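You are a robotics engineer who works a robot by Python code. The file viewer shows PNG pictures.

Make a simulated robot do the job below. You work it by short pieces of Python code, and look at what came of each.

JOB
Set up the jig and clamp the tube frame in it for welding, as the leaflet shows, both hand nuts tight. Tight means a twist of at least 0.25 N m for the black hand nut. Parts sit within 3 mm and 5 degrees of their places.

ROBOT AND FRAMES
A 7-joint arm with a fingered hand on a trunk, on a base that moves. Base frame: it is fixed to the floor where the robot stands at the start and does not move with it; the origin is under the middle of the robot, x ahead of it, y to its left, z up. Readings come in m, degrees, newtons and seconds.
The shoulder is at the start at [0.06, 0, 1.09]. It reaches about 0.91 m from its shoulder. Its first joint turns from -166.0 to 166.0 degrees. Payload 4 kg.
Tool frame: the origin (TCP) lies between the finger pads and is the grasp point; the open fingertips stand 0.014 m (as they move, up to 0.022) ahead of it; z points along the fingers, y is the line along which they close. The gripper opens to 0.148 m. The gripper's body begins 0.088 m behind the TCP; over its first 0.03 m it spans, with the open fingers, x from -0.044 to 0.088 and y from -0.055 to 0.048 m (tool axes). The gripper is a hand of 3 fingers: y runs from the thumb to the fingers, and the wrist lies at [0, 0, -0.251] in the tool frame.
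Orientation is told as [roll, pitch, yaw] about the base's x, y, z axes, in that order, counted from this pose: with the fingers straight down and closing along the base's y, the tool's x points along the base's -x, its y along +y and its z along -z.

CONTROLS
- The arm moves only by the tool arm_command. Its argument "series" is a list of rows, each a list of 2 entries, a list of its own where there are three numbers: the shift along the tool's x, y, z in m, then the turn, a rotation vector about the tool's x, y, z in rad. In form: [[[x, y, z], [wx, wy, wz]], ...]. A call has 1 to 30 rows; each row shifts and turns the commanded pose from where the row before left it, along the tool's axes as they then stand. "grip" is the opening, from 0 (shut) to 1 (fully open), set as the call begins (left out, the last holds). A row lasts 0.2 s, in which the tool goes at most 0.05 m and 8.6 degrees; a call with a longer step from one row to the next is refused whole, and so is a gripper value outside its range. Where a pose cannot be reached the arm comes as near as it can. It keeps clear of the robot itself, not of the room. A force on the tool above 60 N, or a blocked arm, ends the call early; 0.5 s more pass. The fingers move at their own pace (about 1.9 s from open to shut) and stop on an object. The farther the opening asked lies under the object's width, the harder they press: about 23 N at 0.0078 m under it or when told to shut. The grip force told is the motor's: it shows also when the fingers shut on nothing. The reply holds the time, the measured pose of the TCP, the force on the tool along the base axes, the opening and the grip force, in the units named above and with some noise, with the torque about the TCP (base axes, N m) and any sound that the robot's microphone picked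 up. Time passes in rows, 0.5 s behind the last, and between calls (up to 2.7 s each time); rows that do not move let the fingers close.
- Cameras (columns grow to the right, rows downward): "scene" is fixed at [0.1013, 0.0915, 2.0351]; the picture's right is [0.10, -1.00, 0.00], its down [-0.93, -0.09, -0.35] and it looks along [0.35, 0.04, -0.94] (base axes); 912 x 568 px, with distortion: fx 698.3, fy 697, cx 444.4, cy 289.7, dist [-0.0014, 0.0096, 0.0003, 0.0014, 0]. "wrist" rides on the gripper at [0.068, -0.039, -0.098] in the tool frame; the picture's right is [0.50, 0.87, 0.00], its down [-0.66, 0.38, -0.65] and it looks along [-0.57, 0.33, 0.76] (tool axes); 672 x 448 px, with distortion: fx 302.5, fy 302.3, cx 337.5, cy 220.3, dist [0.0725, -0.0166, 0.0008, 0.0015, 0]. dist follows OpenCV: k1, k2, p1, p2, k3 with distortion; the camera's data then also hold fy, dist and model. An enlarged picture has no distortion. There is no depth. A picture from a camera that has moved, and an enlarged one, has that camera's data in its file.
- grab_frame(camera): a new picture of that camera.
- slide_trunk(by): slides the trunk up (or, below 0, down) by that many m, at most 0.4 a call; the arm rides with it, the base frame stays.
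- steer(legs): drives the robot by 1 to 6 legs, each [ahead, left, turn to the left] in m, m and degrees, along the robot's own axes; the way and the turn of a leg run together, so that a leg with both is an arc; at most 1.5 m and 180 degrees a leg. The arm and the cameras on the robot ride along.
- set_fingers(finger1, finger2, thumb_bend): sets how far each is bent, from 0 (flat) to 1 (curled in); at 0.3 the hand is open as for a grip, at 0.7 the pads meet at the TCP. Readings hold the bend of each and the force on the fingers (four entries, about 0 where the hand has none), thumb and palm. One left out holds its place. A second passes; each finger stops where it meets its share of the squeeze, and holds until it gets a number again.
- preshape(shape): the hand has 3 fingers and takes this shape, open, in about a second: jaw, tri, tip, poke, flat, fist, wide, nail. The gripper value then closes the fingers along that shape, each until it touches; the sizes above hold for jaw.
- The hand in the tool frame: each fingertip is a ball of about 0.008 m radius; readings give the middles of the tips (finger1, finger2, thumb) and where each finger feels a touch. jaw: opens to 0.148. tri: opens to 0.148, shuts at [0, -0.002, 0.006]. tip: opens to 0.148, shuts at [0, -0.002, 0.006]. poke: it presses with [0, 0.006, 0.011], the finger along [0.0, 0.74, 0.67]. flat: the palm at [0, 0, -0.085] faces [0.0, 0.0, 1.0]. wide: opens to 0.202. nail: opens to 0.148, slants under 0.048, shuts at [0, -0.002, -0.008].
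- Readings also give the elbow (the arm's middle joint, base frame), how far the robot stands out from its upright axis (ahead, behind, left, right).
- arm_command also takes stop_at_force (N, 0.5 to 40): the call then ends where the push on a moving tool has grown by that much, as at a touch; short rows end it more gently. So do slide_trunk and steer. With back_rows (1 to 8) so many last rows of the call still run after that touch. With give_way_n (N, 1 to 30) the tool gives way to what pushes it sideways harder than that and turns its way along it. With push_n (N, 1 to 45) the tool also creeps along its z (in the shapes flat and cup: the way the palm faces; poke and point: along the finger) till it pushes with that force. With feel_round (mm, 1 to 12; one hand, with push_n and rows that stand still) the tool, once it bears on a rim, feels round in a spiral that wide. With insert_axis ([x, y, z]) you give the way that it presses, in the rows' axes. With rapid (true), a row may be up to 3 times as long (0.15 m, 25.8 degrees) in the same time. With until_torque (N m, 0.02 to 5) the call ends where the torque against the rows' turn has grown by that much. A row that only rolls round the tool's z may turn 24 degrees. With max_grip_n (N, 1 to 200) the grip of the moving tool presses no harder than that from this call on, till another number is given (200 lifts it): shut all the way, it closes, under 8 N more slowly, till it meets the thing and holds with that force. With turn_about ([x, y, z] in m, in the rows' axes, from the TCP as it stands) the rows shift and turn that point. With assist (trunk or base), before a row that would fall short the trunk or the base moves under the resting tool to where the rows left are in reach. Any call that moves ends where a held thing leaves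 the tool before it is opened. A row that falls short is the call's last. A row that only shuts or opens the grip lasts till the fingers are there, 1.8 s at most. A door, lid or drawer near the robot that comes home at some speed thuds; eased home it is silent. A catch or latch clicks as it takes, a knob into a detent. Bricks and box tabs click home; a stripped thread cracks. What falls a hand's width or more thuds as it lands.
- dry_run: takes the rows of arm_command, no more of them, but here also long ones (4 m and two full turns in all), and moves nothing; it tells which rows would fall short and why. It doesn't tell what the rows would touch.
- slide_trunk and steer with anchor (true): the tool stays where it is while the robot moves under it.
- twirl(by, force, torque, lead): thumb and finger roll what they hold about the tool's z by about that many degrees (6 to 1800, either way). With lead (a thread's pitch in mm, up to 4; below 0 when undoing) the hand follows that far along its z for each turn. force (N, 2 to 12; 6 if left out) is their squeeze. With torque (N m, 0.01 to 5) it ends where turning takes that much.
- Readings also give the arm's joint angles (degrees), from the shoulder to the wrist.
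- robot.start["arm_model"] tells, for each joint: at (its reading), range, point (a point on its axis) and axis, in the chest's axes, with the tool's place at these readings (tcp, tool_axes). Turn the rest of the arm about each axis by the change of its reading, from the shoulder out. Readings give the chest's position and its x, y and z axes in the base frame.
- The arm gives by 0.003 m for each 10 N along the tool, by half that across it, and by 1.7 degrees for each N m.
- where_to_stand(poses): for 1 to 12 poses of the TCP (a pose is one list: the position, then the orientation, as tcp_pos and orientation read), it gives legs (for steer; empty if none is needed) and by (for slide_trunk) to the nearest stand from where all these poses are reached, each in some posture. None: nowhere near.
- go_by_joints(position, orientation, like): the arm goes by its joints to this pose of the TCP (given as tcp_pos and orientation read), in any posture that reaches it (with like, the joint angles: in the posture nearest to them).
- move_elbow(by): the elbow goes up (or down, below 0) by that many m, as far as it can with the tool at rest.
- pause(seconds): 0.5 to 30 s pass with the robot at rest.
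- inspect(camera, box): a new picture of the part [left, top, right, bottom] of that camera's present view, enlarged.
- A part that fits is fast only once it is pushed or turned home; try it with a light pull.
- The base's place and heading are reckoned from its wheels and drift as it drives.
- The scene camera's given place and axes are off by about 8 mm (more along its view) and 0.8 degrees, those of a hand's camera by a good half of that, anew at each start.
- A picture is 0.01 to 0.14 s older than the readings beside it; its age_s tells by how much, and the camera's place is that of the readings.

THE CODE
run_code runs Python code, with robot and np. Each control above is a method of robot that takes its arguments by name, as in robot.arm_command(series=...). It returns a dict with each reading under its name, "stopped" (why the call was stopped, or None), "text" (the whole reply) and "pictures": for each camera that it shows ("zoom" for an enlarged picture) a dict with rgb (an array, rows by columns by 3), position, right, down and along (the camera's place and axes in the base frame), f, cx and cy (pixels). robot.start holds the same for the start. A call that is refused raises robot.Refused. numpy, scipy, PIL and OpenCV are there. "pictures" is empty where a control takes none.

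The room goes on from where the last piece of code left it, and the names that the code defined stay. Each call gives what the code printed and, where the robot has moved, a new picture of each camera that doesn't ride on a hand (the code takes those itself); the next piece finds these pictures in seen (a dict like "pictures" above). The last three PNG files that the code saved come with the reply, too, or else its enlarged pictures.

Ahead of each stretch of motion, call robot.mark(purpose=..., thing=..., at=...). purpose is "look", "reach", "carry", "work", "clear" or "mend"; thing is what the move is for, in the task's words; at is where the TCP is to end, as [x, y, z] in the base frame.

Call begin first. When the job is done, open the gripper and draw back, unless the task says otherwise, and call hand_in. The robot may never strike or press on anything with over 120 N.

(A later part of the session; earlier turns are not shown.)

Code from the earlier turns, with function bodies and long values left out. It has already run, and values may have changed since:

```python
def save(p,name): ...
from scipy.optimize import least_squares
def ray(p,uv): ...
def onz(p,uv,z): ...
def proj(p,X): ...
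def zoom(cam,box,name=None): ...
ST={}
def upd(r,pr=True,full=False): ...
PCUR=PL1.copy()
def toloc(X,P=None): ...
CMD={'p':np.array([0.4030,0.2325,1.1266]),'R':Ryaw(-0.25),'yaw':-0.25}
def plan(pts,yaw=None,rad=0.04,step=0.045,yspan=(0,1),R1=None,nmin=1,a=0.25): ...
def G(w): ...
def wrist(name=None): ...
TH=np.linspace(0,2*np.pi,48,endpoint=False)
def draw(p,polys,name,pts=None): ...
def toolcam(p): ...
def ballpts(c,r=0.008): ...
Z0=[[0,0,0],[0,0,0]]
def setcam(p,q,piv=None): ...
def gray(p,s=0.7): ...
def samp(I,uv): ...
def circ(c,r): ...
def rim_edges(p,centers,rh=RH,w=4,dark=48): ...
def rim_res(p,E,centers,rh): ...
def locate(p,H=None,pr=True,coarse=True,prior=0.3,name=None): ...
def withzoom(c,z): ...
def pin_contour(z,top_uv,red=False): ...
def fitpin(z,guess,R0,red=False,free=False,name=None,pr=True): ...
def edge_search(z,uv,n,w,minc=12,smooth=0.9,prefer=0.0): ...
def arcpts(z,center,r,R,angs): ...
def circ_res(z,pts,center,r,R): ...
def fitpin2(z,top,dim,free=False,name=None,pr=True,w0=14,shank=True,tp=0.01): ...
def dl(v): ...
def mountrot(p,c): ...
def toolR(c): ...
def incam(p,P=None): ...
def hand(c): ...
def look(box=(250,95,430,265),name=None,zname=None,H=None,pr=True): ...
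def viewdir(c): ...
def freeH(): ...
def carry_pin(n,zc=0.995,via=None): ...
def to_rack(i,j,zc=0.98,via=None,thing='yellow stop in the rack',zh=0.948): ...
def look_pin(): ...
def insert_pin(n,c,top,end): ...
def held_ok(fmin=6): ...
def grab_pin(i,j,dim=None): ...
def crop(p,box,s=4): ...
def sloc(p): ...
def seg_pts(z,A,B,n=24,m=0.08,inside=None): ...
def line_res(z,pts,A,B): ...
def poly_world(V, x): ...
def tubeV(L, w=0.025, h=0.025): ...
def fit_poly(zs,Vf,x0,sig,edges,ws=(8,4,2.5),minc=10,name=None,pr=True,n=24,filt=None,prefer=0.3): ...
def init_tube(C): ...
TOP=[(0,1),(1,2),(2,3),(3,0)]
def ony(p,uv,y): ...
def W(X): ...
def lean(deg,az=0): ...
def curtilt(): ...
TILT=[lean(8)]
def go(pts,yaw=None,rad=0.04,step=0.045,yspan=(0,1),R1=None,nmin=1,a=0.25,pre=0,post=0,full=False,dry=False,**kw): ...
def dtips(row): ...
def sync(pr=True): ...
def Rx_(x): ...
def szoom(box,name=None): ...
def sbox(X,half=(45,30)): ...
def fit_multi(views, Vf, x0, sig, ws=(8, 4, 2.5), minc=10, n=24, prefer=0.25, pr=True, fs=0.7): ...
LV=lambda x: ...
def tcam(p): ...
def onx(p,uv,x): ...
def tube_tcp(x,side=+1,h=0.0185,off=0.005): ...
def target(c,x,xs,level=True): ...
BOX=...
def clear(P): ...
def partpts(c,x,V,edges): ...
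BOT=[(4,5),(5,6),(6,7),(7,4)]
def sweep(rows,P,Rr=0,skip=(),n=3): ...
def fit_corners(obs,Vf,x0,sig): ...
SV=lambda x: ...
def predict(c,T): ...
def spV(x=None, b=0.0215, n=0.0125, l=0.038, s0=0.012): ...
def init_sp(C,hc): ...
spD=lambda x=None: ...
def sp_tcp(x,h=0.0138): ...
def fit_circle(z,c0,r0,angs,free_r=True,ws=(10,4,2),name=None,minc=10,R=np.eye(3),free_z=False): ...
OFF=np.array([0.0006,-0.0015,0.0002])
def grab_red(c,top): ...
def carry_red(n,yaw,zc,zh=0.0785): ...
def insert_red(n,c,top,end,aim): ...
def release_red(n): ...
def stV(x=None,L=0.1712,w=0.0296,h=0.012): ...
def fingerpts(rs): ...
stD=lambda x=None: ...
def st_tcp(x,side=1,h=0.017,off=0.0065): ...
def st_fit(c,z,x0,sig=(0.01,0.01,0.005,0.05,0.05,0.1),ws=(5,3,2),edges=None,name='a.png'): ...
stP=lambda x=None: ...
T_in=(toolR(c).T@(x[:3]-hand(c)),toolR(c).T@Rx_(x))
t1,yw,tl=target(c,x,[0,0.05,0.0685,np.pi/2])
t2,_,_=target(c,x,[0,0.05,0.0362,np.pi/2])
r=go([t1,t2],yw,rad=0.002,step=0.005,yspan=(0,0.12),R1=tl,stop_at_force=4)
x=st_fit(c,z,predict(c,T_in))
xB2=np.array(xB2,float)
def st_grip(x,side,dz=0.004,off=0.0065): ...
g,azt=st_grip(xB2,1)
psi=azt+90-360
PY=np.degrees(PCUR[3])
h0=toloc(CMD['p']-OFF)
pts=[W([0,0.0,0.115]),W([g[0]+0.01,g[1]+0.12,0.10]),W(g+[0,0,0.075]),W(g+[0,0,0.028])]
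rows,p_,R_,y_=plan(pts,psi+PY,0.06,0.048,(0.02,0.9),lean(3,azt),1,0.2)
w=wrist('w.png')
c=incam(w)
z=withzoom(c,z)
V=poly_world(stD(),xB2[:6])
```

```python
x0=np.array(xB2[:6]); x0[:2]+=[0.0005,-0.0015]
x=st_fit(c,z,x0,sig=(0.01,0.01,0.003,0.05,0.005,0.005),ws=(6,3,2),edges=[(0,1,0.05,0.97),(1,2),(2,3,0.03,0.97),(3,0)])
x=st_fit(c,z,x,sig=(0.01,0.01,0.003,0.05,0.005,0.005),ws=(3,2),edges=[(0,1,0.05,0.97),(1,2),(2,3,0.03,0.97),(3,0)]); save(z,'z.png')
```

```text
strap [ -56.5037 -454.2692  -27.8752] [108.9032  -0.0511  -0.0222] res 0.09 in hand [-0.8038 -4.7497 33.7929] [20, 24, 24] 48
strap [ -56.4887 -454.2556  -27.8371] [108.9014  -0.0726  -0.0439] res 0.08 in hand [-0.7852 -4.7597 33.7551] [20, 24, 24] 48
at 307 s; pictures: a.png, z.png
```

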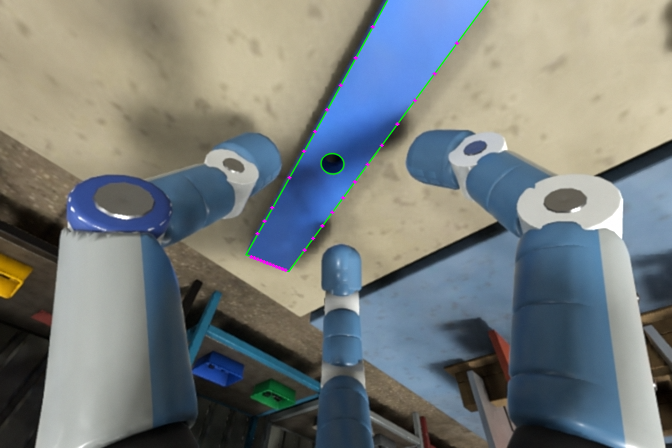

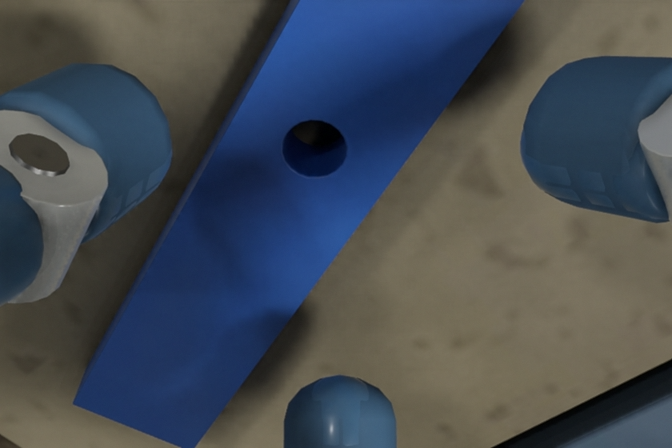

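```python
g,azt=st_grip(x,1,dz=0.0048,off=0.006); d=g-hand(c); print(d*1000)
r=go([CMD['p']+dl(d)],azt+90-360+PY,step=0.005,R1=lean(3,azt),stop_at_force=3)
if r['stopped']: sync()
w=wrist('w.png'); z=zoom('wrist',[240,110,440,270],'z.png'); c=incam(w); z=withzoom(c,z)
x=st_fit(c,z,x,sig=(0.01,0.01,0.003,0.05,0.005,0.005),ws=(5,3,2)); print(ST['fingertips'],ST['finger forces'],ST['bend'] if 'bend' in ST else '')
```

```text
[ -1.0145   0.2195 -28.654 ]
t 309.0 stop None pos [ 0.4718 -0.4003  0.8771] ori [-3.0, -0.1, -156.2] F [0.1, 0.2, 0.0] T [-0.01, 0.0, -0.01] w 0.0571 gf 0.0 snd None
  rows 8 meas-cmd mm [0.9427 0.6253 0.0258]
strap [ -55.6816 -454.9709  -27.0224] [108.9575  -0.0613  -0.0955] res 0.1 in hand [-0.625  -5.1105  5.6266] [23, 13, 24, 24, 24] 48
[[0.034, 0.0199, 0.0051], [-0.0332, 0.0192, 0.0064], [0.0001, -0.0371, 0.0068]] [0.0, 0.1, 0.0, 0.0, 0.1, 0.0] [0.54, 0.54, 0.55]
at 309 s; pictures: scene, w.png, z.png, a.png
```

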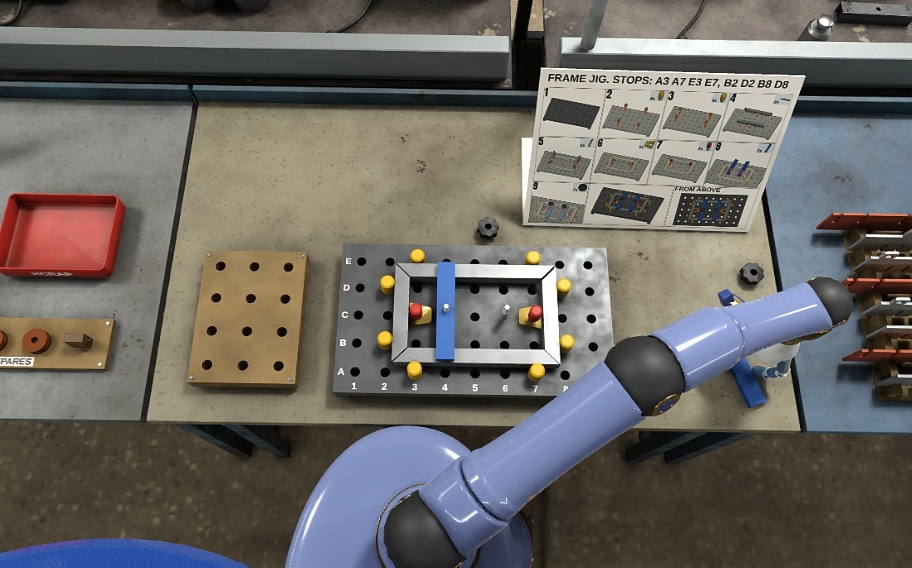

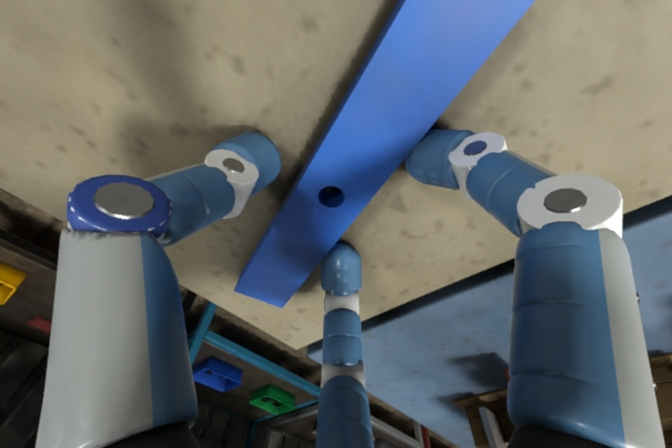

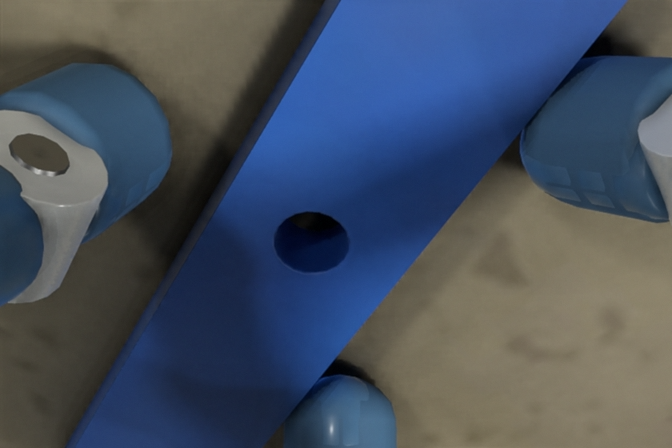

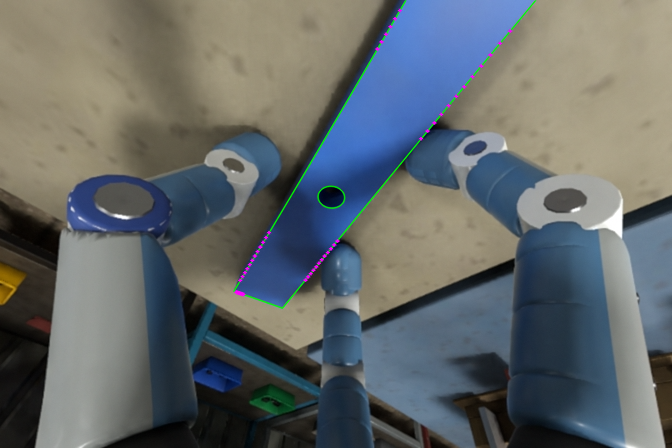

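```python
n_=np.array([np.cos(x[3]),np.sin(x[3]),0])
r=go([CMD['p']+dl(0.0015*n_+[0,0,-0.0018])],step=0.002,stop_at_force=3)
if r['stopped']: sync()
upd(robot.set_fingers(thumb_bend=0.70)); upd(robot.arm_command(series=[Z0]*2))
print(ST['fingertips'],ST['finger forces'],ST['bend'],ST['touch'])
w=wrist('w.png'); z=zoom('wrist',[240,110,440,270],'z.png'); c=incam(w); z=withzoom(c,z)
x0=x.copy(); x0[:3]=hand(c)+toolR(c)@np.array([-0.0005,0.0052,0.0036])
x=st_fit(c,z,x0,sig=(0.01,0.01,0.003,0.05,0.02,0.05),ws=(7,4,2))
```

```text
t 309.7 stop None pos [ 0.4714 -0.3989  0.8763] ori [-2.7, -0.1, -156.2] F [1.2, 0.1, 2.0] T [-0.01, -0.02, 0.01] w 0.0573 gf 0.0 snd None
  rows 2 meas-cmd mm [1.1452 0.6517 1.0258]
t 311.0 stop None pos [ 0.4708 -0.3993  0.877 ] ori [-3.0, -0.2, -156.2] F [0.1, 2.6, 3.2] T [-0.11, -0.02, 0.02] w 0.0372 gf 16.0 snd None
t 311.5 stop None pos [ 0.4708 -0.3994  0.877 ] ori [-2.8, -0.3, -156.2] F [-1.6, 2.4, 3.3] T [-0.13, -0.01, -0.02] w 0.0371 gf 19.1 snd None
[[0.0326, 0.029, 0.0057], [-0.0328, 0.0277, 0.0061], [0.0008, -0.0114, 0.0056]] [9.4, 10.2, 0.0, 0.0, 19.3, 0.0] [0.51, 0.51, 0.68] [[0.0335, 0.0238, 0.0055], [-0.0329, 0.023, 0.0084], [0.0001, -0.0064, 0.006]]
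strap [ -52.6085 -461.1345  -24.4519] [108.3668  -0.1347   0.7354] res 0.03 in hand [-0.4816  4.7566  1.9798] [22, 19, 6, 5, 19, 15] 5
at 312 s; pictures: scene, w.png, z.png, a.png
```

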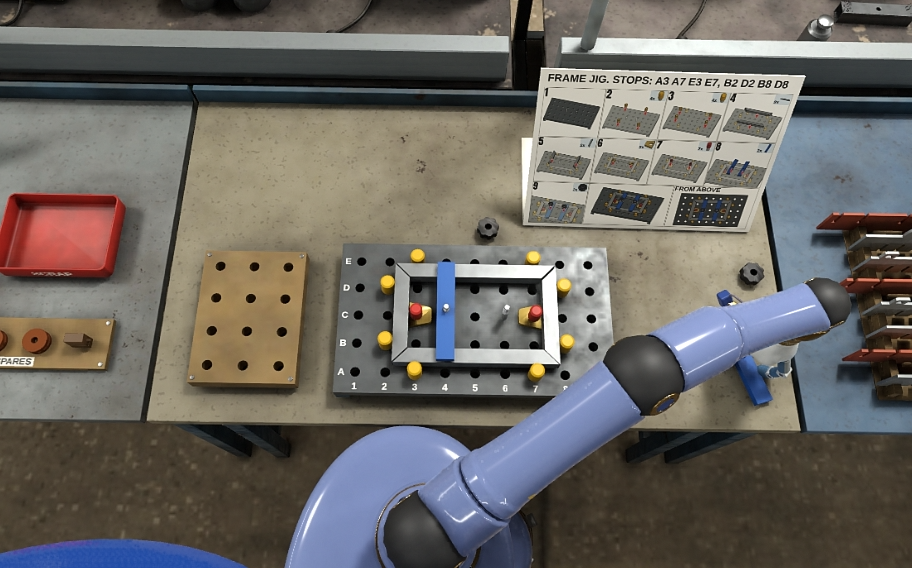

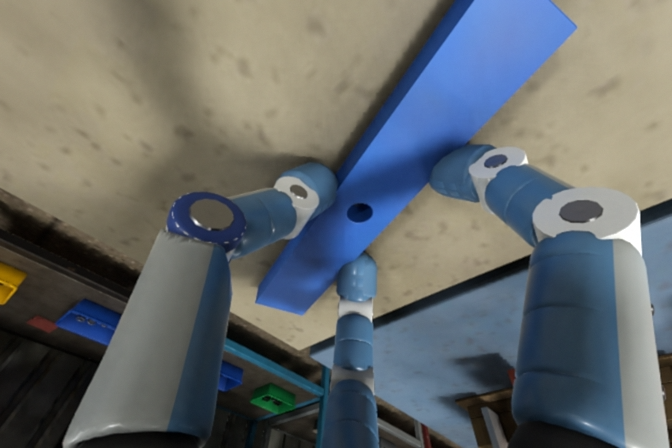

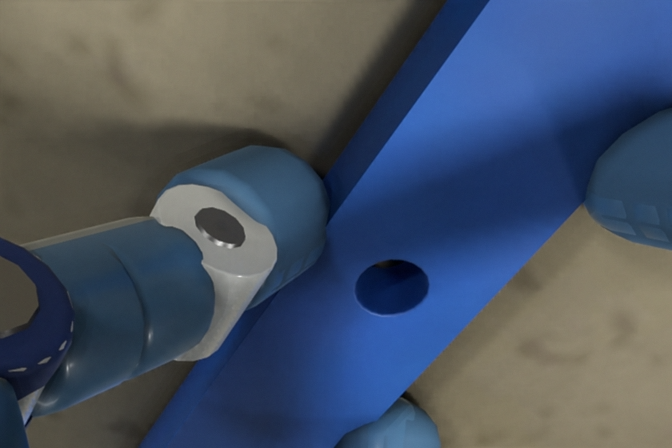

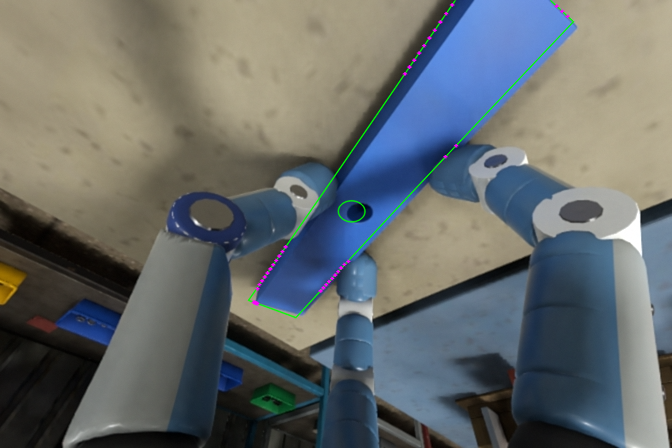

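```python
x0[:3]=hand(c)+toolR(c)@np.array([-0.0005,0.0087,0.0040])
x=st_fit(c,z,x0,sig=(0.01,0.01,0.003,0.05,0.02,0.05),ws=(4,3,2))
T_in=(toolR(c).T@(x[:3]-hand(c)),toolR(c).T@Rx_(x))
t,yw,tl=target(c,x,[0,-0.05,0.073,np.pi/2]); print(toloc(t-OFF),yw-PY,np.degrees(tl))
h0=toloc(CMD['p']-OFF)
pts=[W(h0+[0,0,0.06]),W([-0.04,-0.33,0.092]),t+dl([0,-0.03,0.014]),t]
rows,p_,R_,y_=plan(pts,yw,0.05,0.04,(0.15,0.85),tl,1,0.25); print(len(rows))
sweep(rows,*fingerpts([43,43,12])); sweep(rows,partpts(c,x,stD(),BOT))
print(robot.dry_run(series=rows[:30])['text'][:100])
```

```text
strap [ -51.0098 -464.8841  -25.617 ] [108.4132  -0.1485  -5.4944] res 0.08 in hand [-0.1908  8.8741  2.9462] [16, 21, 9, 23, 21, 24] 48
[-0.0026 -0.0409  0.0733] -179.51689233567615 [-2.5004 -0.032  -0.    ]
16
clearance [('cyl9', (0.0093, 14)), ('cyl14', (0.0334, 12)), ('tubeA', (0.0405, 15))]
clearance [('cyl9', (0.0089, 14)), ('cyl14', (0.028, 14)), ('tubeA', (0.0332, 15))]
every row is in reach
fingertips at the last pose, as now bent (base frame): [[0.525, -0.007, 0.969]
at 312 s; pictures: scene, a.png
```

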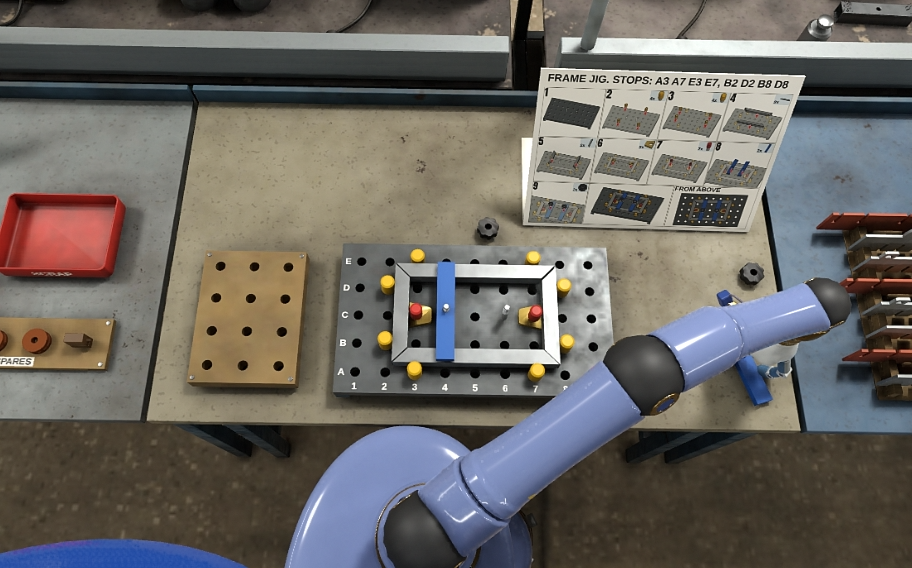

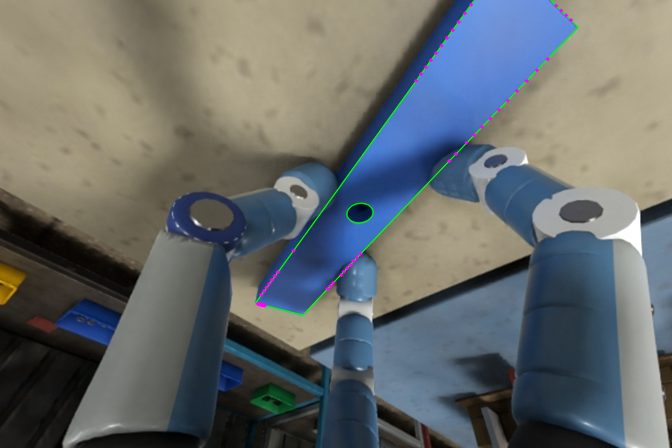

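```python
robot.mark(purpose='carry',thing='second blue strap onto the right stud',at=W([-0.002,-0.041,0.04]).tolist())
t[2]+=0.002
pts=[W(h0+[0,0,0.065]),W([-0.04,-0.33,0.095]),t+dl([0,-0.03,0.014]),t]
go(pts,yw,rad=0.05,step=0.034,yspan=(0.15,0.85),R1=tl,a=0.3)
print(ST['finger forces'],ST['fingertips'])
c,z=look(box=[240,110,440,270],H=freeH(),name='w.png',zname='z.png')
x=st_fit(c,z,predict(c,T_in))
```

```text
t 315.9 stop None pos [0.4907 0.0184 0.9751] ori [2.5, -0.1, -174.7] F [-0.5, -0.4, -4.8] T [0.06, -0.03, -0.03] w 0.0373 gf 17.6 snd None
  rows 20 meas-cmd mm [ 1.088  -0.6459  0.0599]
[8.7, 8.5, 0.0, 0.0, 17.3, 0.0] [[0.0336, 0.0303, 0.006], [-0.0331, 0.0296, 0.0073], [0.0003, -0.0105, 0.0046]]
locate: holes 9 dq mm [0.2885 1.3916 0.2249] deg [0.0552 0.0836 0.0864] rh 8.03 res 0.086
hand in plate frame [ -0.6984 -41.6325  75.509 ] tilt [-0.1307 -2.4127]  cmd-hand [-1.3339 -0.974   0.003 ]
strap [ -0.5438 -52.0405  71.4021] [90.4746 -0.4745  0.5542] res 0.09 in hand [ 0.0483 10.2271  4.5411] [7, 21, 8, 24, 23, 24] 48
at 316 s; pictures: scene, w.png, z.png, a.png
```

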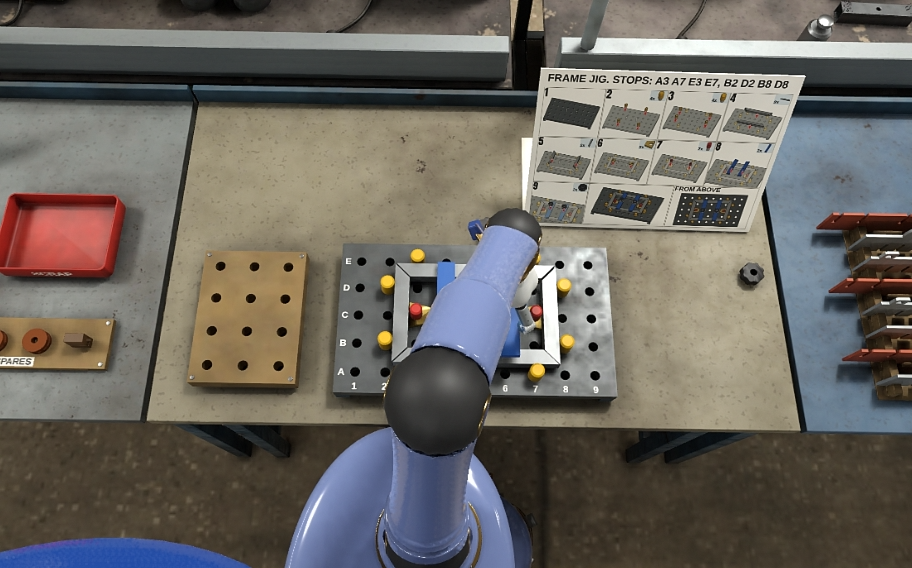

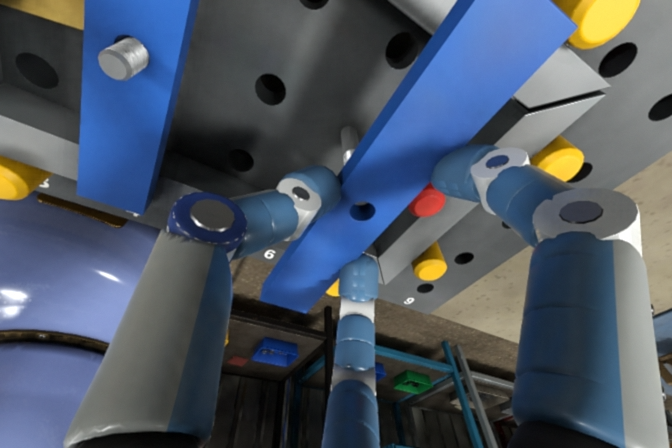

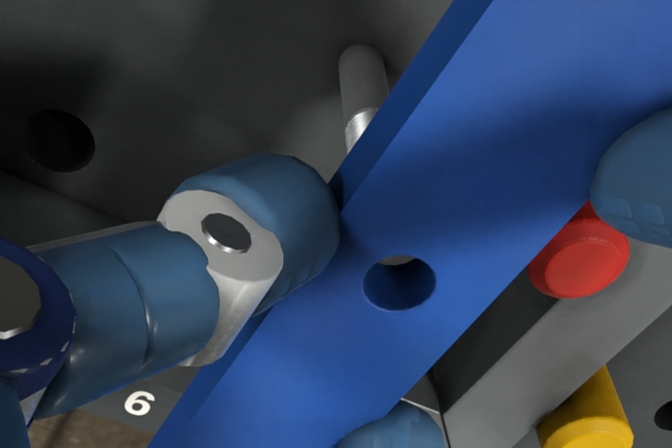

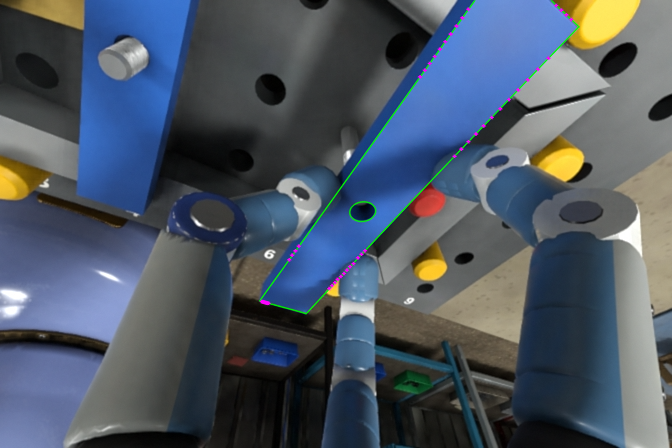

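```python
T_in=(toolR(c).T@(x[:3]-hand(c)),toolR(c).T@Rx_(x))
t1,yw,tl=target(c,x,[0,-0.05,0.0685,np.pi/2]); t2,_,_=target(c,x,[0,-0.05,0.0356,np.pi/2])
rows,p_,R_,y_=plan([t1,t2],yw,0.002,0.005,(0,0.12),tl,1,0.25); sweep(rows,*fingerpts([43,43,12]),skip=('cyl9',))
r=go([t1,t2],yw,rad=0.002,step=0.005,yspan=(0,0.12),R1=tl,stop_at_force=4.5)
if r['stopped']: sync()
c,z=look(box=[240,110,440,270],H=freeH(),name='w.png',zname='z.png')
x=st_fit(c,z,predict(c,T_in))
```

```text
clearance [('tubeA', (0.0172, 9)), ('tubeE', (0.0201, 9)), ('spR', (0.0214, 9))]
t 318.1 stop None pos [0.492  0.0205 0.9412] ori [2.0, -0.5, -175.1] F [0.5, -0.2, -3.1] T [0.04, 0.07, -0.01] w 0.0373 gf 18.0 snd None
  rows 10 meas-cmd mm [ 1.8906 -0.595   1.8611]
locate: holes 5 dq mm [-0.1876  2.1455  0.6643] deg [ 0.0931  0.0665 -0.005 ] rh 8.09 res 0.162
hand in plate frame [  0.2726 -39.2525  41.3525] tilt [-0.668  -1.7235]  cmd-hand [-1.6082 -1.3768 -1.5418]
strap [  0.1836 -49.3894  37.7618] [89.8965  0.033  -0.4662] res 0.06 in hand [-0.0732 10.0242  3.8948] [24, 21, 9, 23, 22, 24] 36
at 318 s; pictures: scene, w.png, z.png, a.png
```

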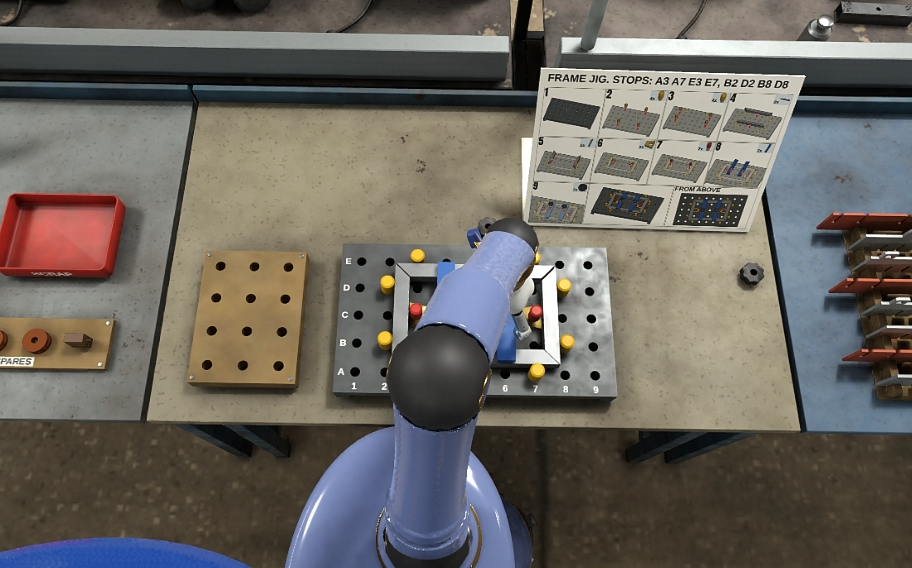

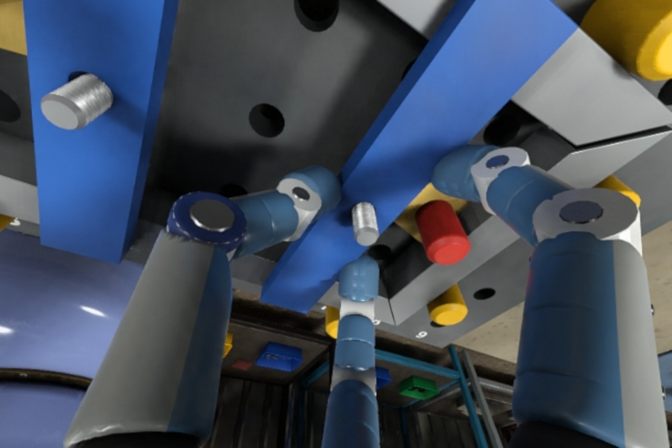

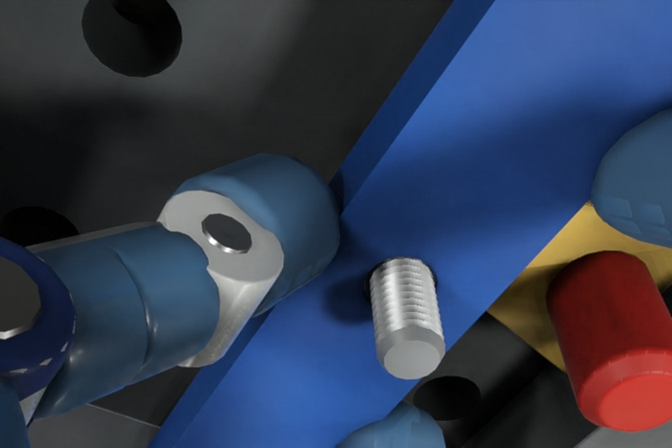

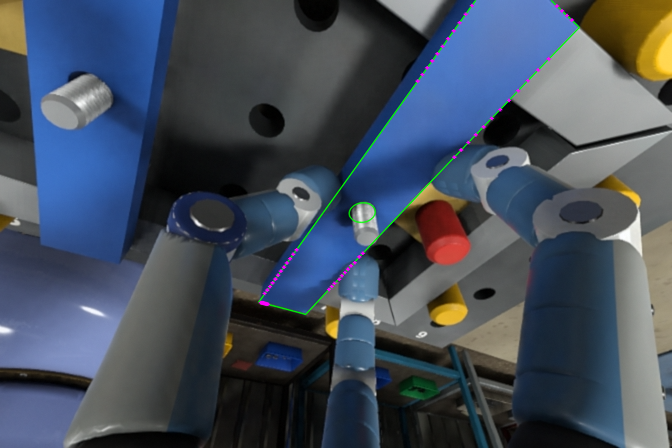

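```python
BOX['strapR']=(-0.086,0.086,-0.065,-0.035,0.037)
h0=toloc(CMD['p']-OFF); print(h0)
N1=np.array([0.1803,-0.0258,-0.016])
_save=(dict(CMD),TILT[0].copy())
CMD['p']=W(h0+[0,-0.016,0.045])
pts=[W([0.05,-0.05,0.112]),W(N1+[-0.02,0,0.10]),W(N1+[0,0,0.026])]
rows,p_,R_,y_=plan(pts,-30+PY,0.06,0.045,(0.0,0.92),np.zeros(3),1,0.2); print(len(rows))
sweep(rows,*fingerpts([37,37,37]),n=5)
CMD['p'],CMD['R'],CMD['yaw']=p_,R_,y_
rows,p_,R_,y_=plan([W(N1+[0,0,0.0])],None,0.06,0.045,(0.0,0.92),np.zeros(3),1,0.2)
sweep(rows,*fingerpts([37,37,37]),n=5)
CMD.update(_save[0]); print(CMD)
```

```text
[-0.0019 -0.0389  0.0396]
24
clearance [('cyl12', (0.0172, 23)), ('plate', (0.0177, 23)), ('cyl9', (0.0272, 0)), ('cyl3', (0.0329, 23)), ('strapR', (0.0339, 0))]
clearance [('plate', (0.0077, 0)), ('cyl12', (0.008, 0)), ('strapR', (0.0256, 0)), ('cyl3', (0.0275, 0)), ('leaflet', (0.033, 0))]
{'p': array([0.4901, 0.0211, 0.9393]), 'R': array([[ 0.9965,  0.0829, -0.0088],
       [ 0.0825, -0.996 , -0.0347],
       [-0.0117,  0.0338, -0.9994]]), 'yaw': np.float64(-175.25441784599025)}
at 318 s; pictures: none, as the robot has not moved
```

```python
robot.mark(purpose='clear',thing='blue strap on the right stud',at=W(h0+[0,-0.016,0.045]).tolist())
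go([W(h0+[0,-0.016,0.0005]),W(h0+[0,-0.016,0.045])],rad=0.003,step=0.0095,a=0.45,grip=G(0.058))
print(ST['fingertips'])
robot.mark(purpose='reach',thing='black hand nut',at=W(N1).tolist())
go(pts,-30+PY,rad=0.06,step=0.045,yspan=(0.0,0.92),R1=np.zeros(3),a=0.2)
w=wrist('w.png'); z=zoom('wrist',[260,100,410,250],'z.png'); c=incam(w)
try:
    c=locate(w,H=freeH())
except Exception as e: print(e)
z=withzoom(c,z); print(hand(c),toloc(CMD['p']-OFF))
```

```text
t 320.5 stop None pos [0.4927 0.0052 0.9844] ori [1.9, -0.7, -175.1] F [0.1, -0.3, 0.2] T [0.01, 0.02, -0.01] w 0.0591 gf 0.1 snd None
  rows 11 meas-cmd mm [1.2724 0.0506 0.0611]
[[0.0325, 0.0193, 0.0061], [-0.0326, 0.019, 0.0058], [-0.0009, -0.0374, 0.0055]]
t 325.6 stop None pos [0.6713 0.0491 0.9116] ori [0.0, -0.2, -25.3] F [0.3, 0.4, 0.1] T [0.02, 0.02, 0.0] w 0.0586 gf 0.0 snd None
  rows 24 meas-cmd mm [ 0.6753 -0.1105  1.8719]
too many indices for array: array is 1-dimensional, but 2 were indexed
[ 0.1824 -0.0286  0.0122] [ 0.1803 -0.0258  0.01  ]
at 326 s; pictures: scene, w.png, z.png
```

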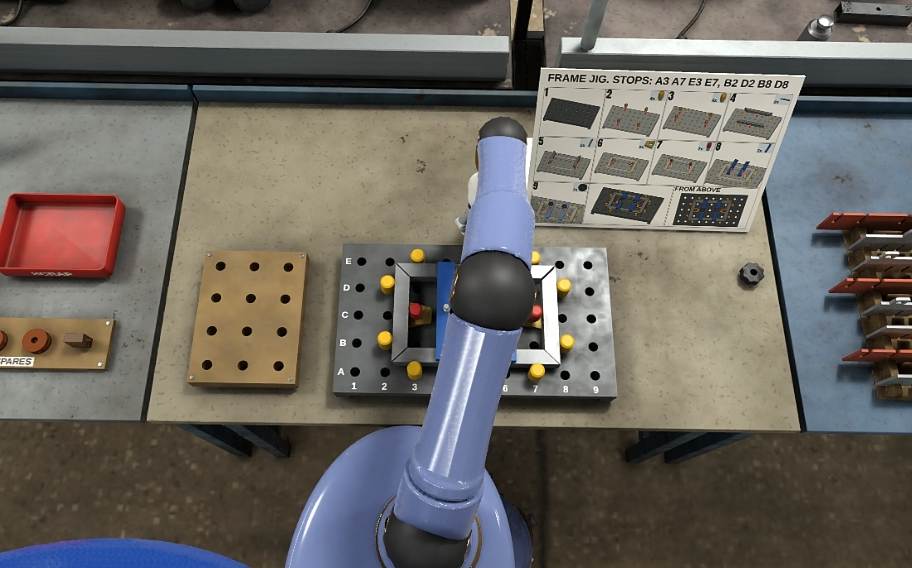

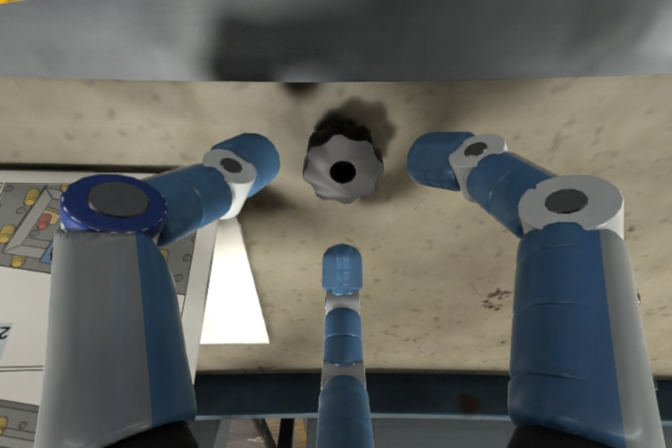

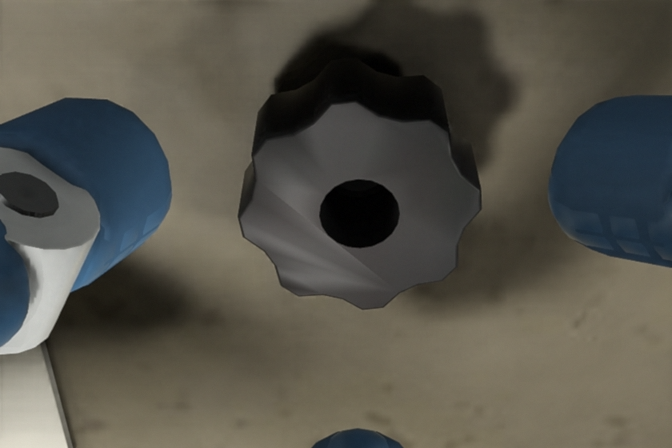

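```python
z2=withzoom(c,zoom('wrist',[285,105,405,215]))
from PIL import Image
def bright(p,name,gm=0.5):
    im=(255*(p['rgb']/255.)**gm).astype(np.uint8); Image.fromarray(im).save(name)
bright(z2,'z.png')
xn=fit_circle(z2,onz(z,np.array([359.5,213.5]),-0.016),0.0064,TH,name='a.png',minc=5)
print((xn[:3]-hand(c))@toolR(c)*1000)
for uv in [(238,216),(252,153),(345,102),(430,122),(481,200),(455,268),(375,309),(290,294),(345,58),(425,75),(267,97)]:
    p=onz(z,np.array(uv,float),-0.016)-xn[:3]; print(uv,np.round(np.linalg.norm(p[:2])*1000,1),np.round(np.degrees(np.arctan2(p[1],p[0])),1))
```

```text
circle [182.3375 -27.9868 -16.       6.4354] res 0.11 48
[ 0.416   0.5365 28.243 ]
(238, 216) 19.6 -89.2
(252, 153) 19.9 -123.6
(345, 102) 19.4 -173.3
(430, 122) 19.2 147.0
(481, 200) 19.6 97.7
(455, 268) 19.5 57.0
(375, 309) 19.6 8.8
(290, 294) 19.9 -36.4
(345, 58) 26.1 -175.0
(425, 75) 25.2 158.4
(267, 97) 24.4 -145.7
at 326 s; pictures: z.png, a.png
```

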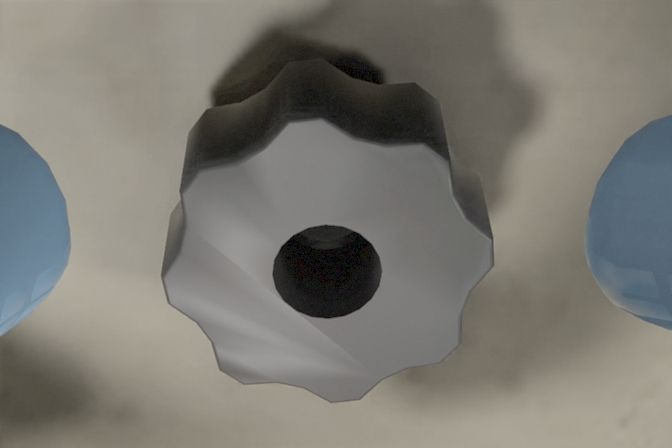

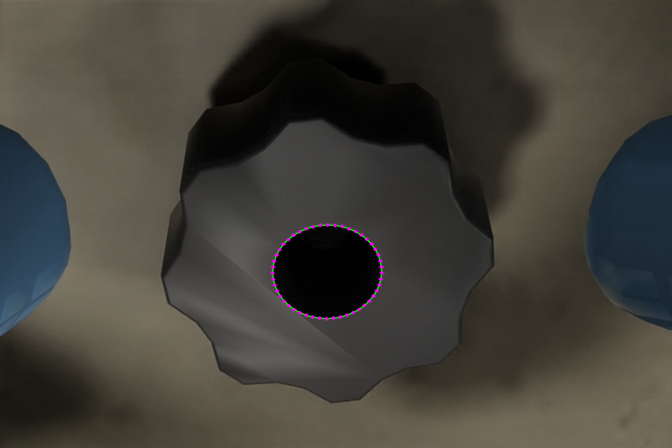

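```python
cA,zA,xA=c,z2,xn.copy()
d=xn[:3]-hand(c); print(d*1000)
r=go([CMD['p']+dl(d)],step=0.007,stop_at_force=3)
if r['stopped']: sync()
w=wrist('w.png'); c=incam(w); z=withzoom(c,zoom('wrist',[270,150,410,290],'z.png'))
xn=fit_circle(z,xA[:3],xA[3],TH,name='a.png',minc=5,ws=(16,5,2)); print((xn[:3]-hand(c))@toolR(c)*1000)
xn2=fit_circle(z,xn[:3],xA[3],TH,minc=5,free_r=False,free_z=True,ws=(4,2)); print((xn2[:3]-hand(c))@toolR(c)*1000)
```

```text
[ -0.0654   0.6245 -28.2442]
t 327.4 stop None pos [0.6715 0.0504 0.8829] ori [0.0, -0.2, -25.3] F [-0.2, -0.3, -0.1] T [0.02, 0.03, 0.0] w 0.0586 gf 0.1 snd None
  rows 6 meas-cmd mm [0.992  0.5726 1.4161]
circle [181.0794 -27.7538 -16.       6.4229] res 0.09 48
[ 0.1685 -0.7204 -0.1879]
circle [181.2285 -27.7512 -16.1862   6.4354] res 0.09 48
[ 0.0412 -0.6429 -0.0016]
at 327 s; pictures: scene, w.png, z.png, a.png
```

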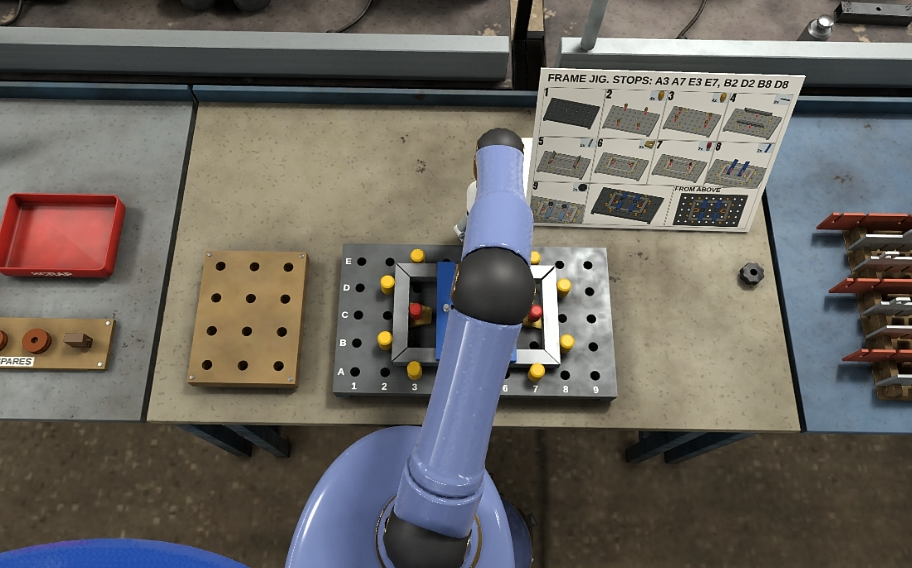

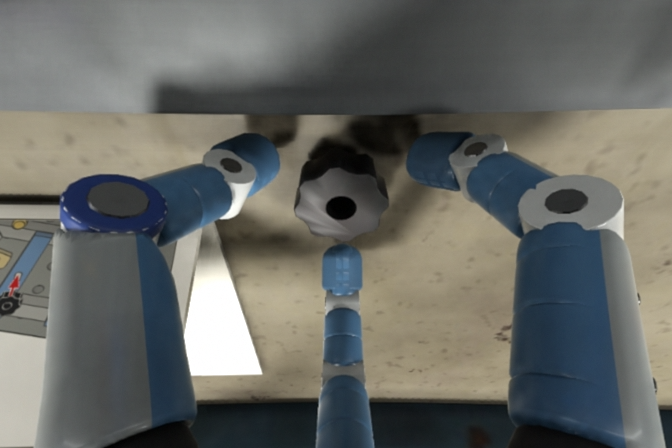

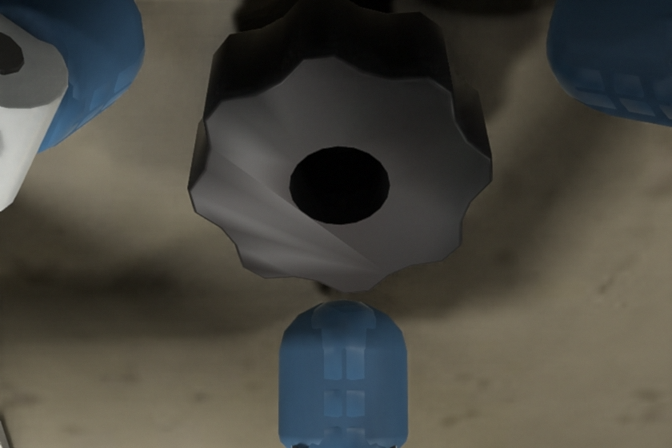

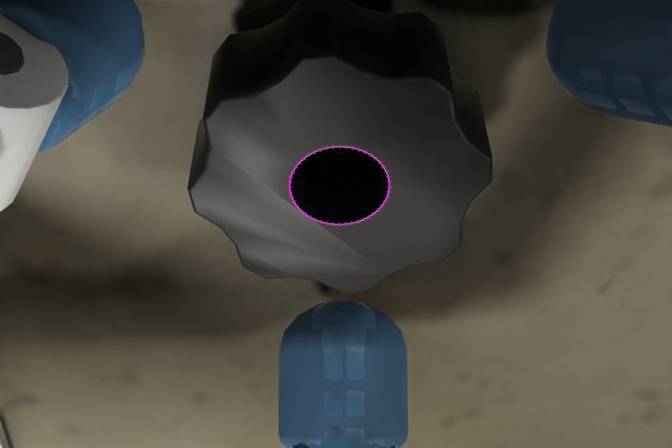

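```python
upd(robot.arm_command(series=[Z0]*3,grip=G(0.026),max_grip_n=16))
print(ST['fingertips'],ST['finger forces'],ST['touch'])
w=wrist('w.png'); c=incam(w); z=withzoom(c,zoom('wrist',[270,150,410,290],'z.png'))
RN=0.00643
xn=fit_circle(z,xn2[:3],RN,TH,minc=5,free_r=False,free_z=True,ws=(16,5,2),name='a.png'); print((xn[:3]-hand(c))@toolR(c)*1000)
```

```text
t 328.9 stop None pos [0.6715 0.0504 0.8829] ori [0.0, -0.2, -25.3] F [0.1, 0.2, 0.2] T [0.01, -0.01, 0.04] w 0.0346 gf 15.7 snd None
[[0.0209, 0.0127, 0.006], [-0.0212, 0.0104, 0.0055], [-0.0003, -0.0233, 0.0057]] [14.8, 12.9, 0.1, 0.1, 13.7, 0.1] [[0.017, 0.0105, 0.0059], [-0.0148, 0.0096, 0.0059], [0.0012, -0.0188, 0.0051]]
circle [179.3183 -26.4051 -15.0583   6.43  ] res 0.09 48
[ 2.3868 -0.457  -1.1137]
at 329 s; pictures: scene, w.png, z.png, a.png
```

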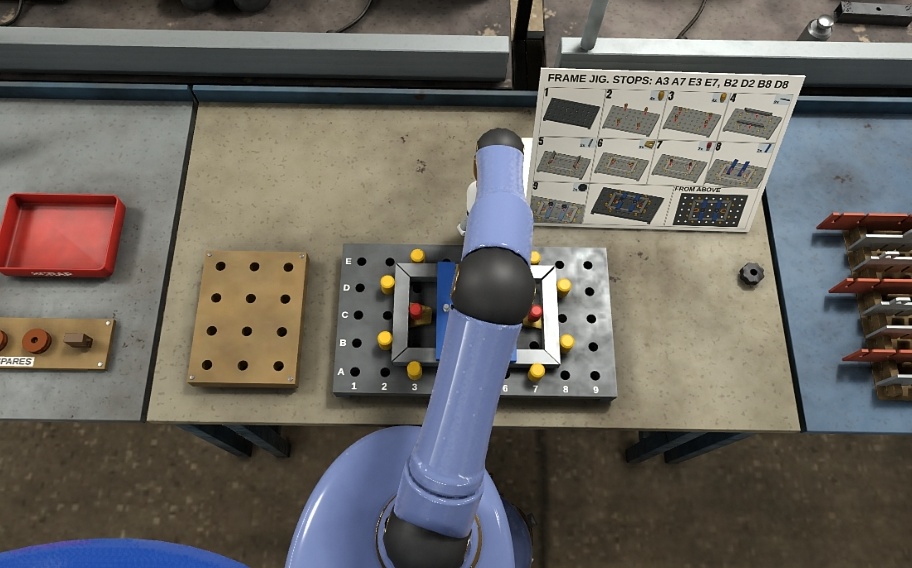

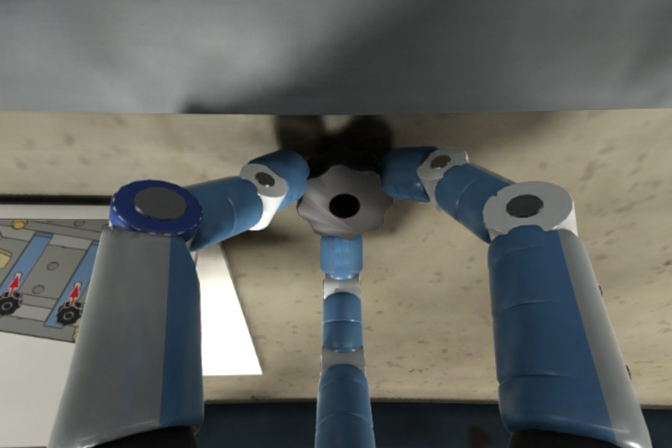

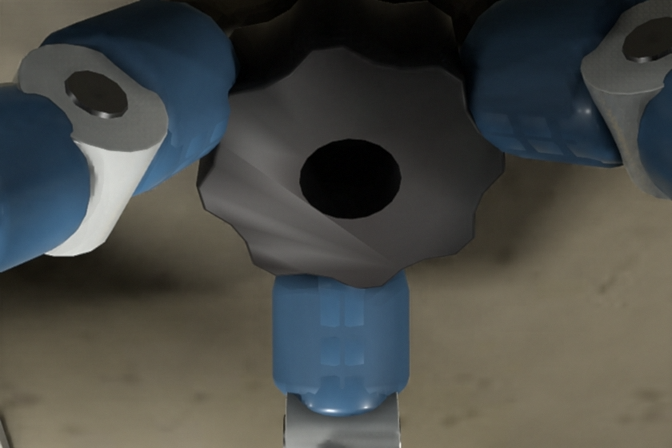

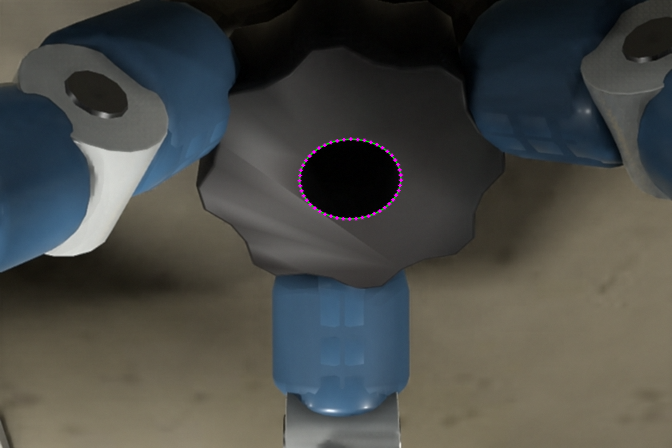

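```python
def gam(z,g=0.6):
    q=dict(z); q['rgb']=(255*(z['rgb']/255.)**g).astype(np.uint8); return q
def nut_r(th,co): return co[0]+sum(co[k]*np.cos(8*k*th) for k in range(1,len(co)))
def nut_outline(z,x,co,th):
    R=Rx_(x); f=lambda t:np.c_[nut_r(t,co)*np.cos(t),nut_r(t,co)*np.sin(t),0*t]@R.T+x[:3]
    uv=proj(z,f(th)); tg=proj(z,f(th+0.005))-proj(z,f(th-0.005)); n=np.c_[tg[:,1],-tg[:,0]]; n/=np.linalg.norm(n,axis=1,keepdims=True); n*=np.sign(((uv-proj(z,x[:3]))*n).sum(1))[:,None]
    return uv,n
def nut_res(z,pts,x,co):
    R=Rx_(x); d=ray(z,pts); o=np.array(z['position']); nz=R[:,2]; t=((x[:3]-o)@nz)/(d@nz); v=(o+d*t[:,None]-x[:3])@R
    return (np.hypot(v[:,0],v[:,1])-nut_r(np.arctan2(v[:,1],v[:,0]),co))/t*z['f']*0.8
TH2=np.radians(np.arange(0,360,2.5))
xa=np.r_[xA[:3],np.radians(8.5),0,0]; co=np.array([0.0181,0.0014,0.0002,0,0]); zg=gam(zA)
for w_ in (9,5,3):
    E=edge_search(zg,*nut_outline(zg,xa,co,TH2),w_,minc=6,prefer=0.3)
    res=least_squares(lambda q:nut_res(zg,E[:,:2],np.r_[xa[:2]+q[6:8],xa[2],q[0],0,0],q[1:6]),np.r_[xa[3],co,0,0],loss='cauchy',f_scale=0.6,x_scale=1e-3); xa[3]=res.x[0]; co=res.x[1:6]
print(np.degrees(xa[3]),co*1000,res.x[6:]*1000,np.median(np.abs(res.fun)),len(E)); NCO=co
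draw(zg,[nut_outline(zg,xa,co,TH2)[0]],'b.png',E[:,:2])
def nut_fit(c,z,x0,ws=(12,5,3),name='a.png',sig=(0.005,0.005,0.005,0.3,0.06,0.06),search=False,hole=True):
    zg=gam(z); x=np.array(x0,float)
    if search:
        best=[]
        for a in np.radians(np.arange(0,45,3)):
            xx=x.copy(); xx[3]=a; uv,n=nut_outline(zg,xx,NCO,TH2); E=edge_search(zg,uv,n,5,minc=8); best.append((len(E),a))
        x[3]=max(best)[1]
    x0=x.copy()
    for w_ in ws:
        E=edge_search(zg,*nut_outline(zg,x,NCO,TH2),w_,minc=6,prefer=0.3); Eh=edge_search(zg,*arcpts(zg,x[:3],RN,Rx_(x),TH),w_,minc=6,prefer=0.2)
        res=least_squares(lambda q:np.r_[nut_res(zg,E[:,:2],q,NCO),circ_res(zg,Eh[:,:2],q[:3],RN,Rx_(q)),(q-x0)/np.array(sig)],x,loss='cauchy',f_scale=0.5,x_scale=1e-3); x=res.x
    ax=Rx_(x)[:,2]
    print('nut',x[:3]*1000,'phase',round(np.degrees(x[3])%45,1),'axis tilt',np.degrees(ax[:2]),'res',round(np.median(np.abs(res.fun)),2),len(E),len(Eh),'in hand',(x[:3]-hand(c))@toolR(c)*1000,np.degrees((ax@toolR(c))[:2]))
    if name: draw(zg,[nut_outline(zg,x,NCO,TH2)[0],arcpts(zg,x[:3],RN,Rx_(x),TH)[0]],name,np.vstack([E,Eh])[:,:2])
    return x
nut_fit(cA,zA,xa,name=None)
xn=nut_fit(c,z,np.r_[xn[:3],xa[3],0,0])
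```

```text
7.365805078110112 [18.3227  1.2195  0.0561 -0.1288 -0.0512] [0.0213 0.0021] 0.30904524368563935 135
nut [182.4298 -27.9877 -16.1576] phase 7.1 axis tilt [0.1427 0.7979] res 0.23 139 48 in hand [ 0.3359  0.5821 28.4007] [0.182  0.7036]
nut [179.131  -26.3861 -14.8236] phase 8.4 axis tilt [0.0961 0.6487] res 0.31 134 48 in hand [ 2.5579 -0.5351 -1.3486] [0.1601 0.5506]
at 329 s; pictures: b.png, a.png
```

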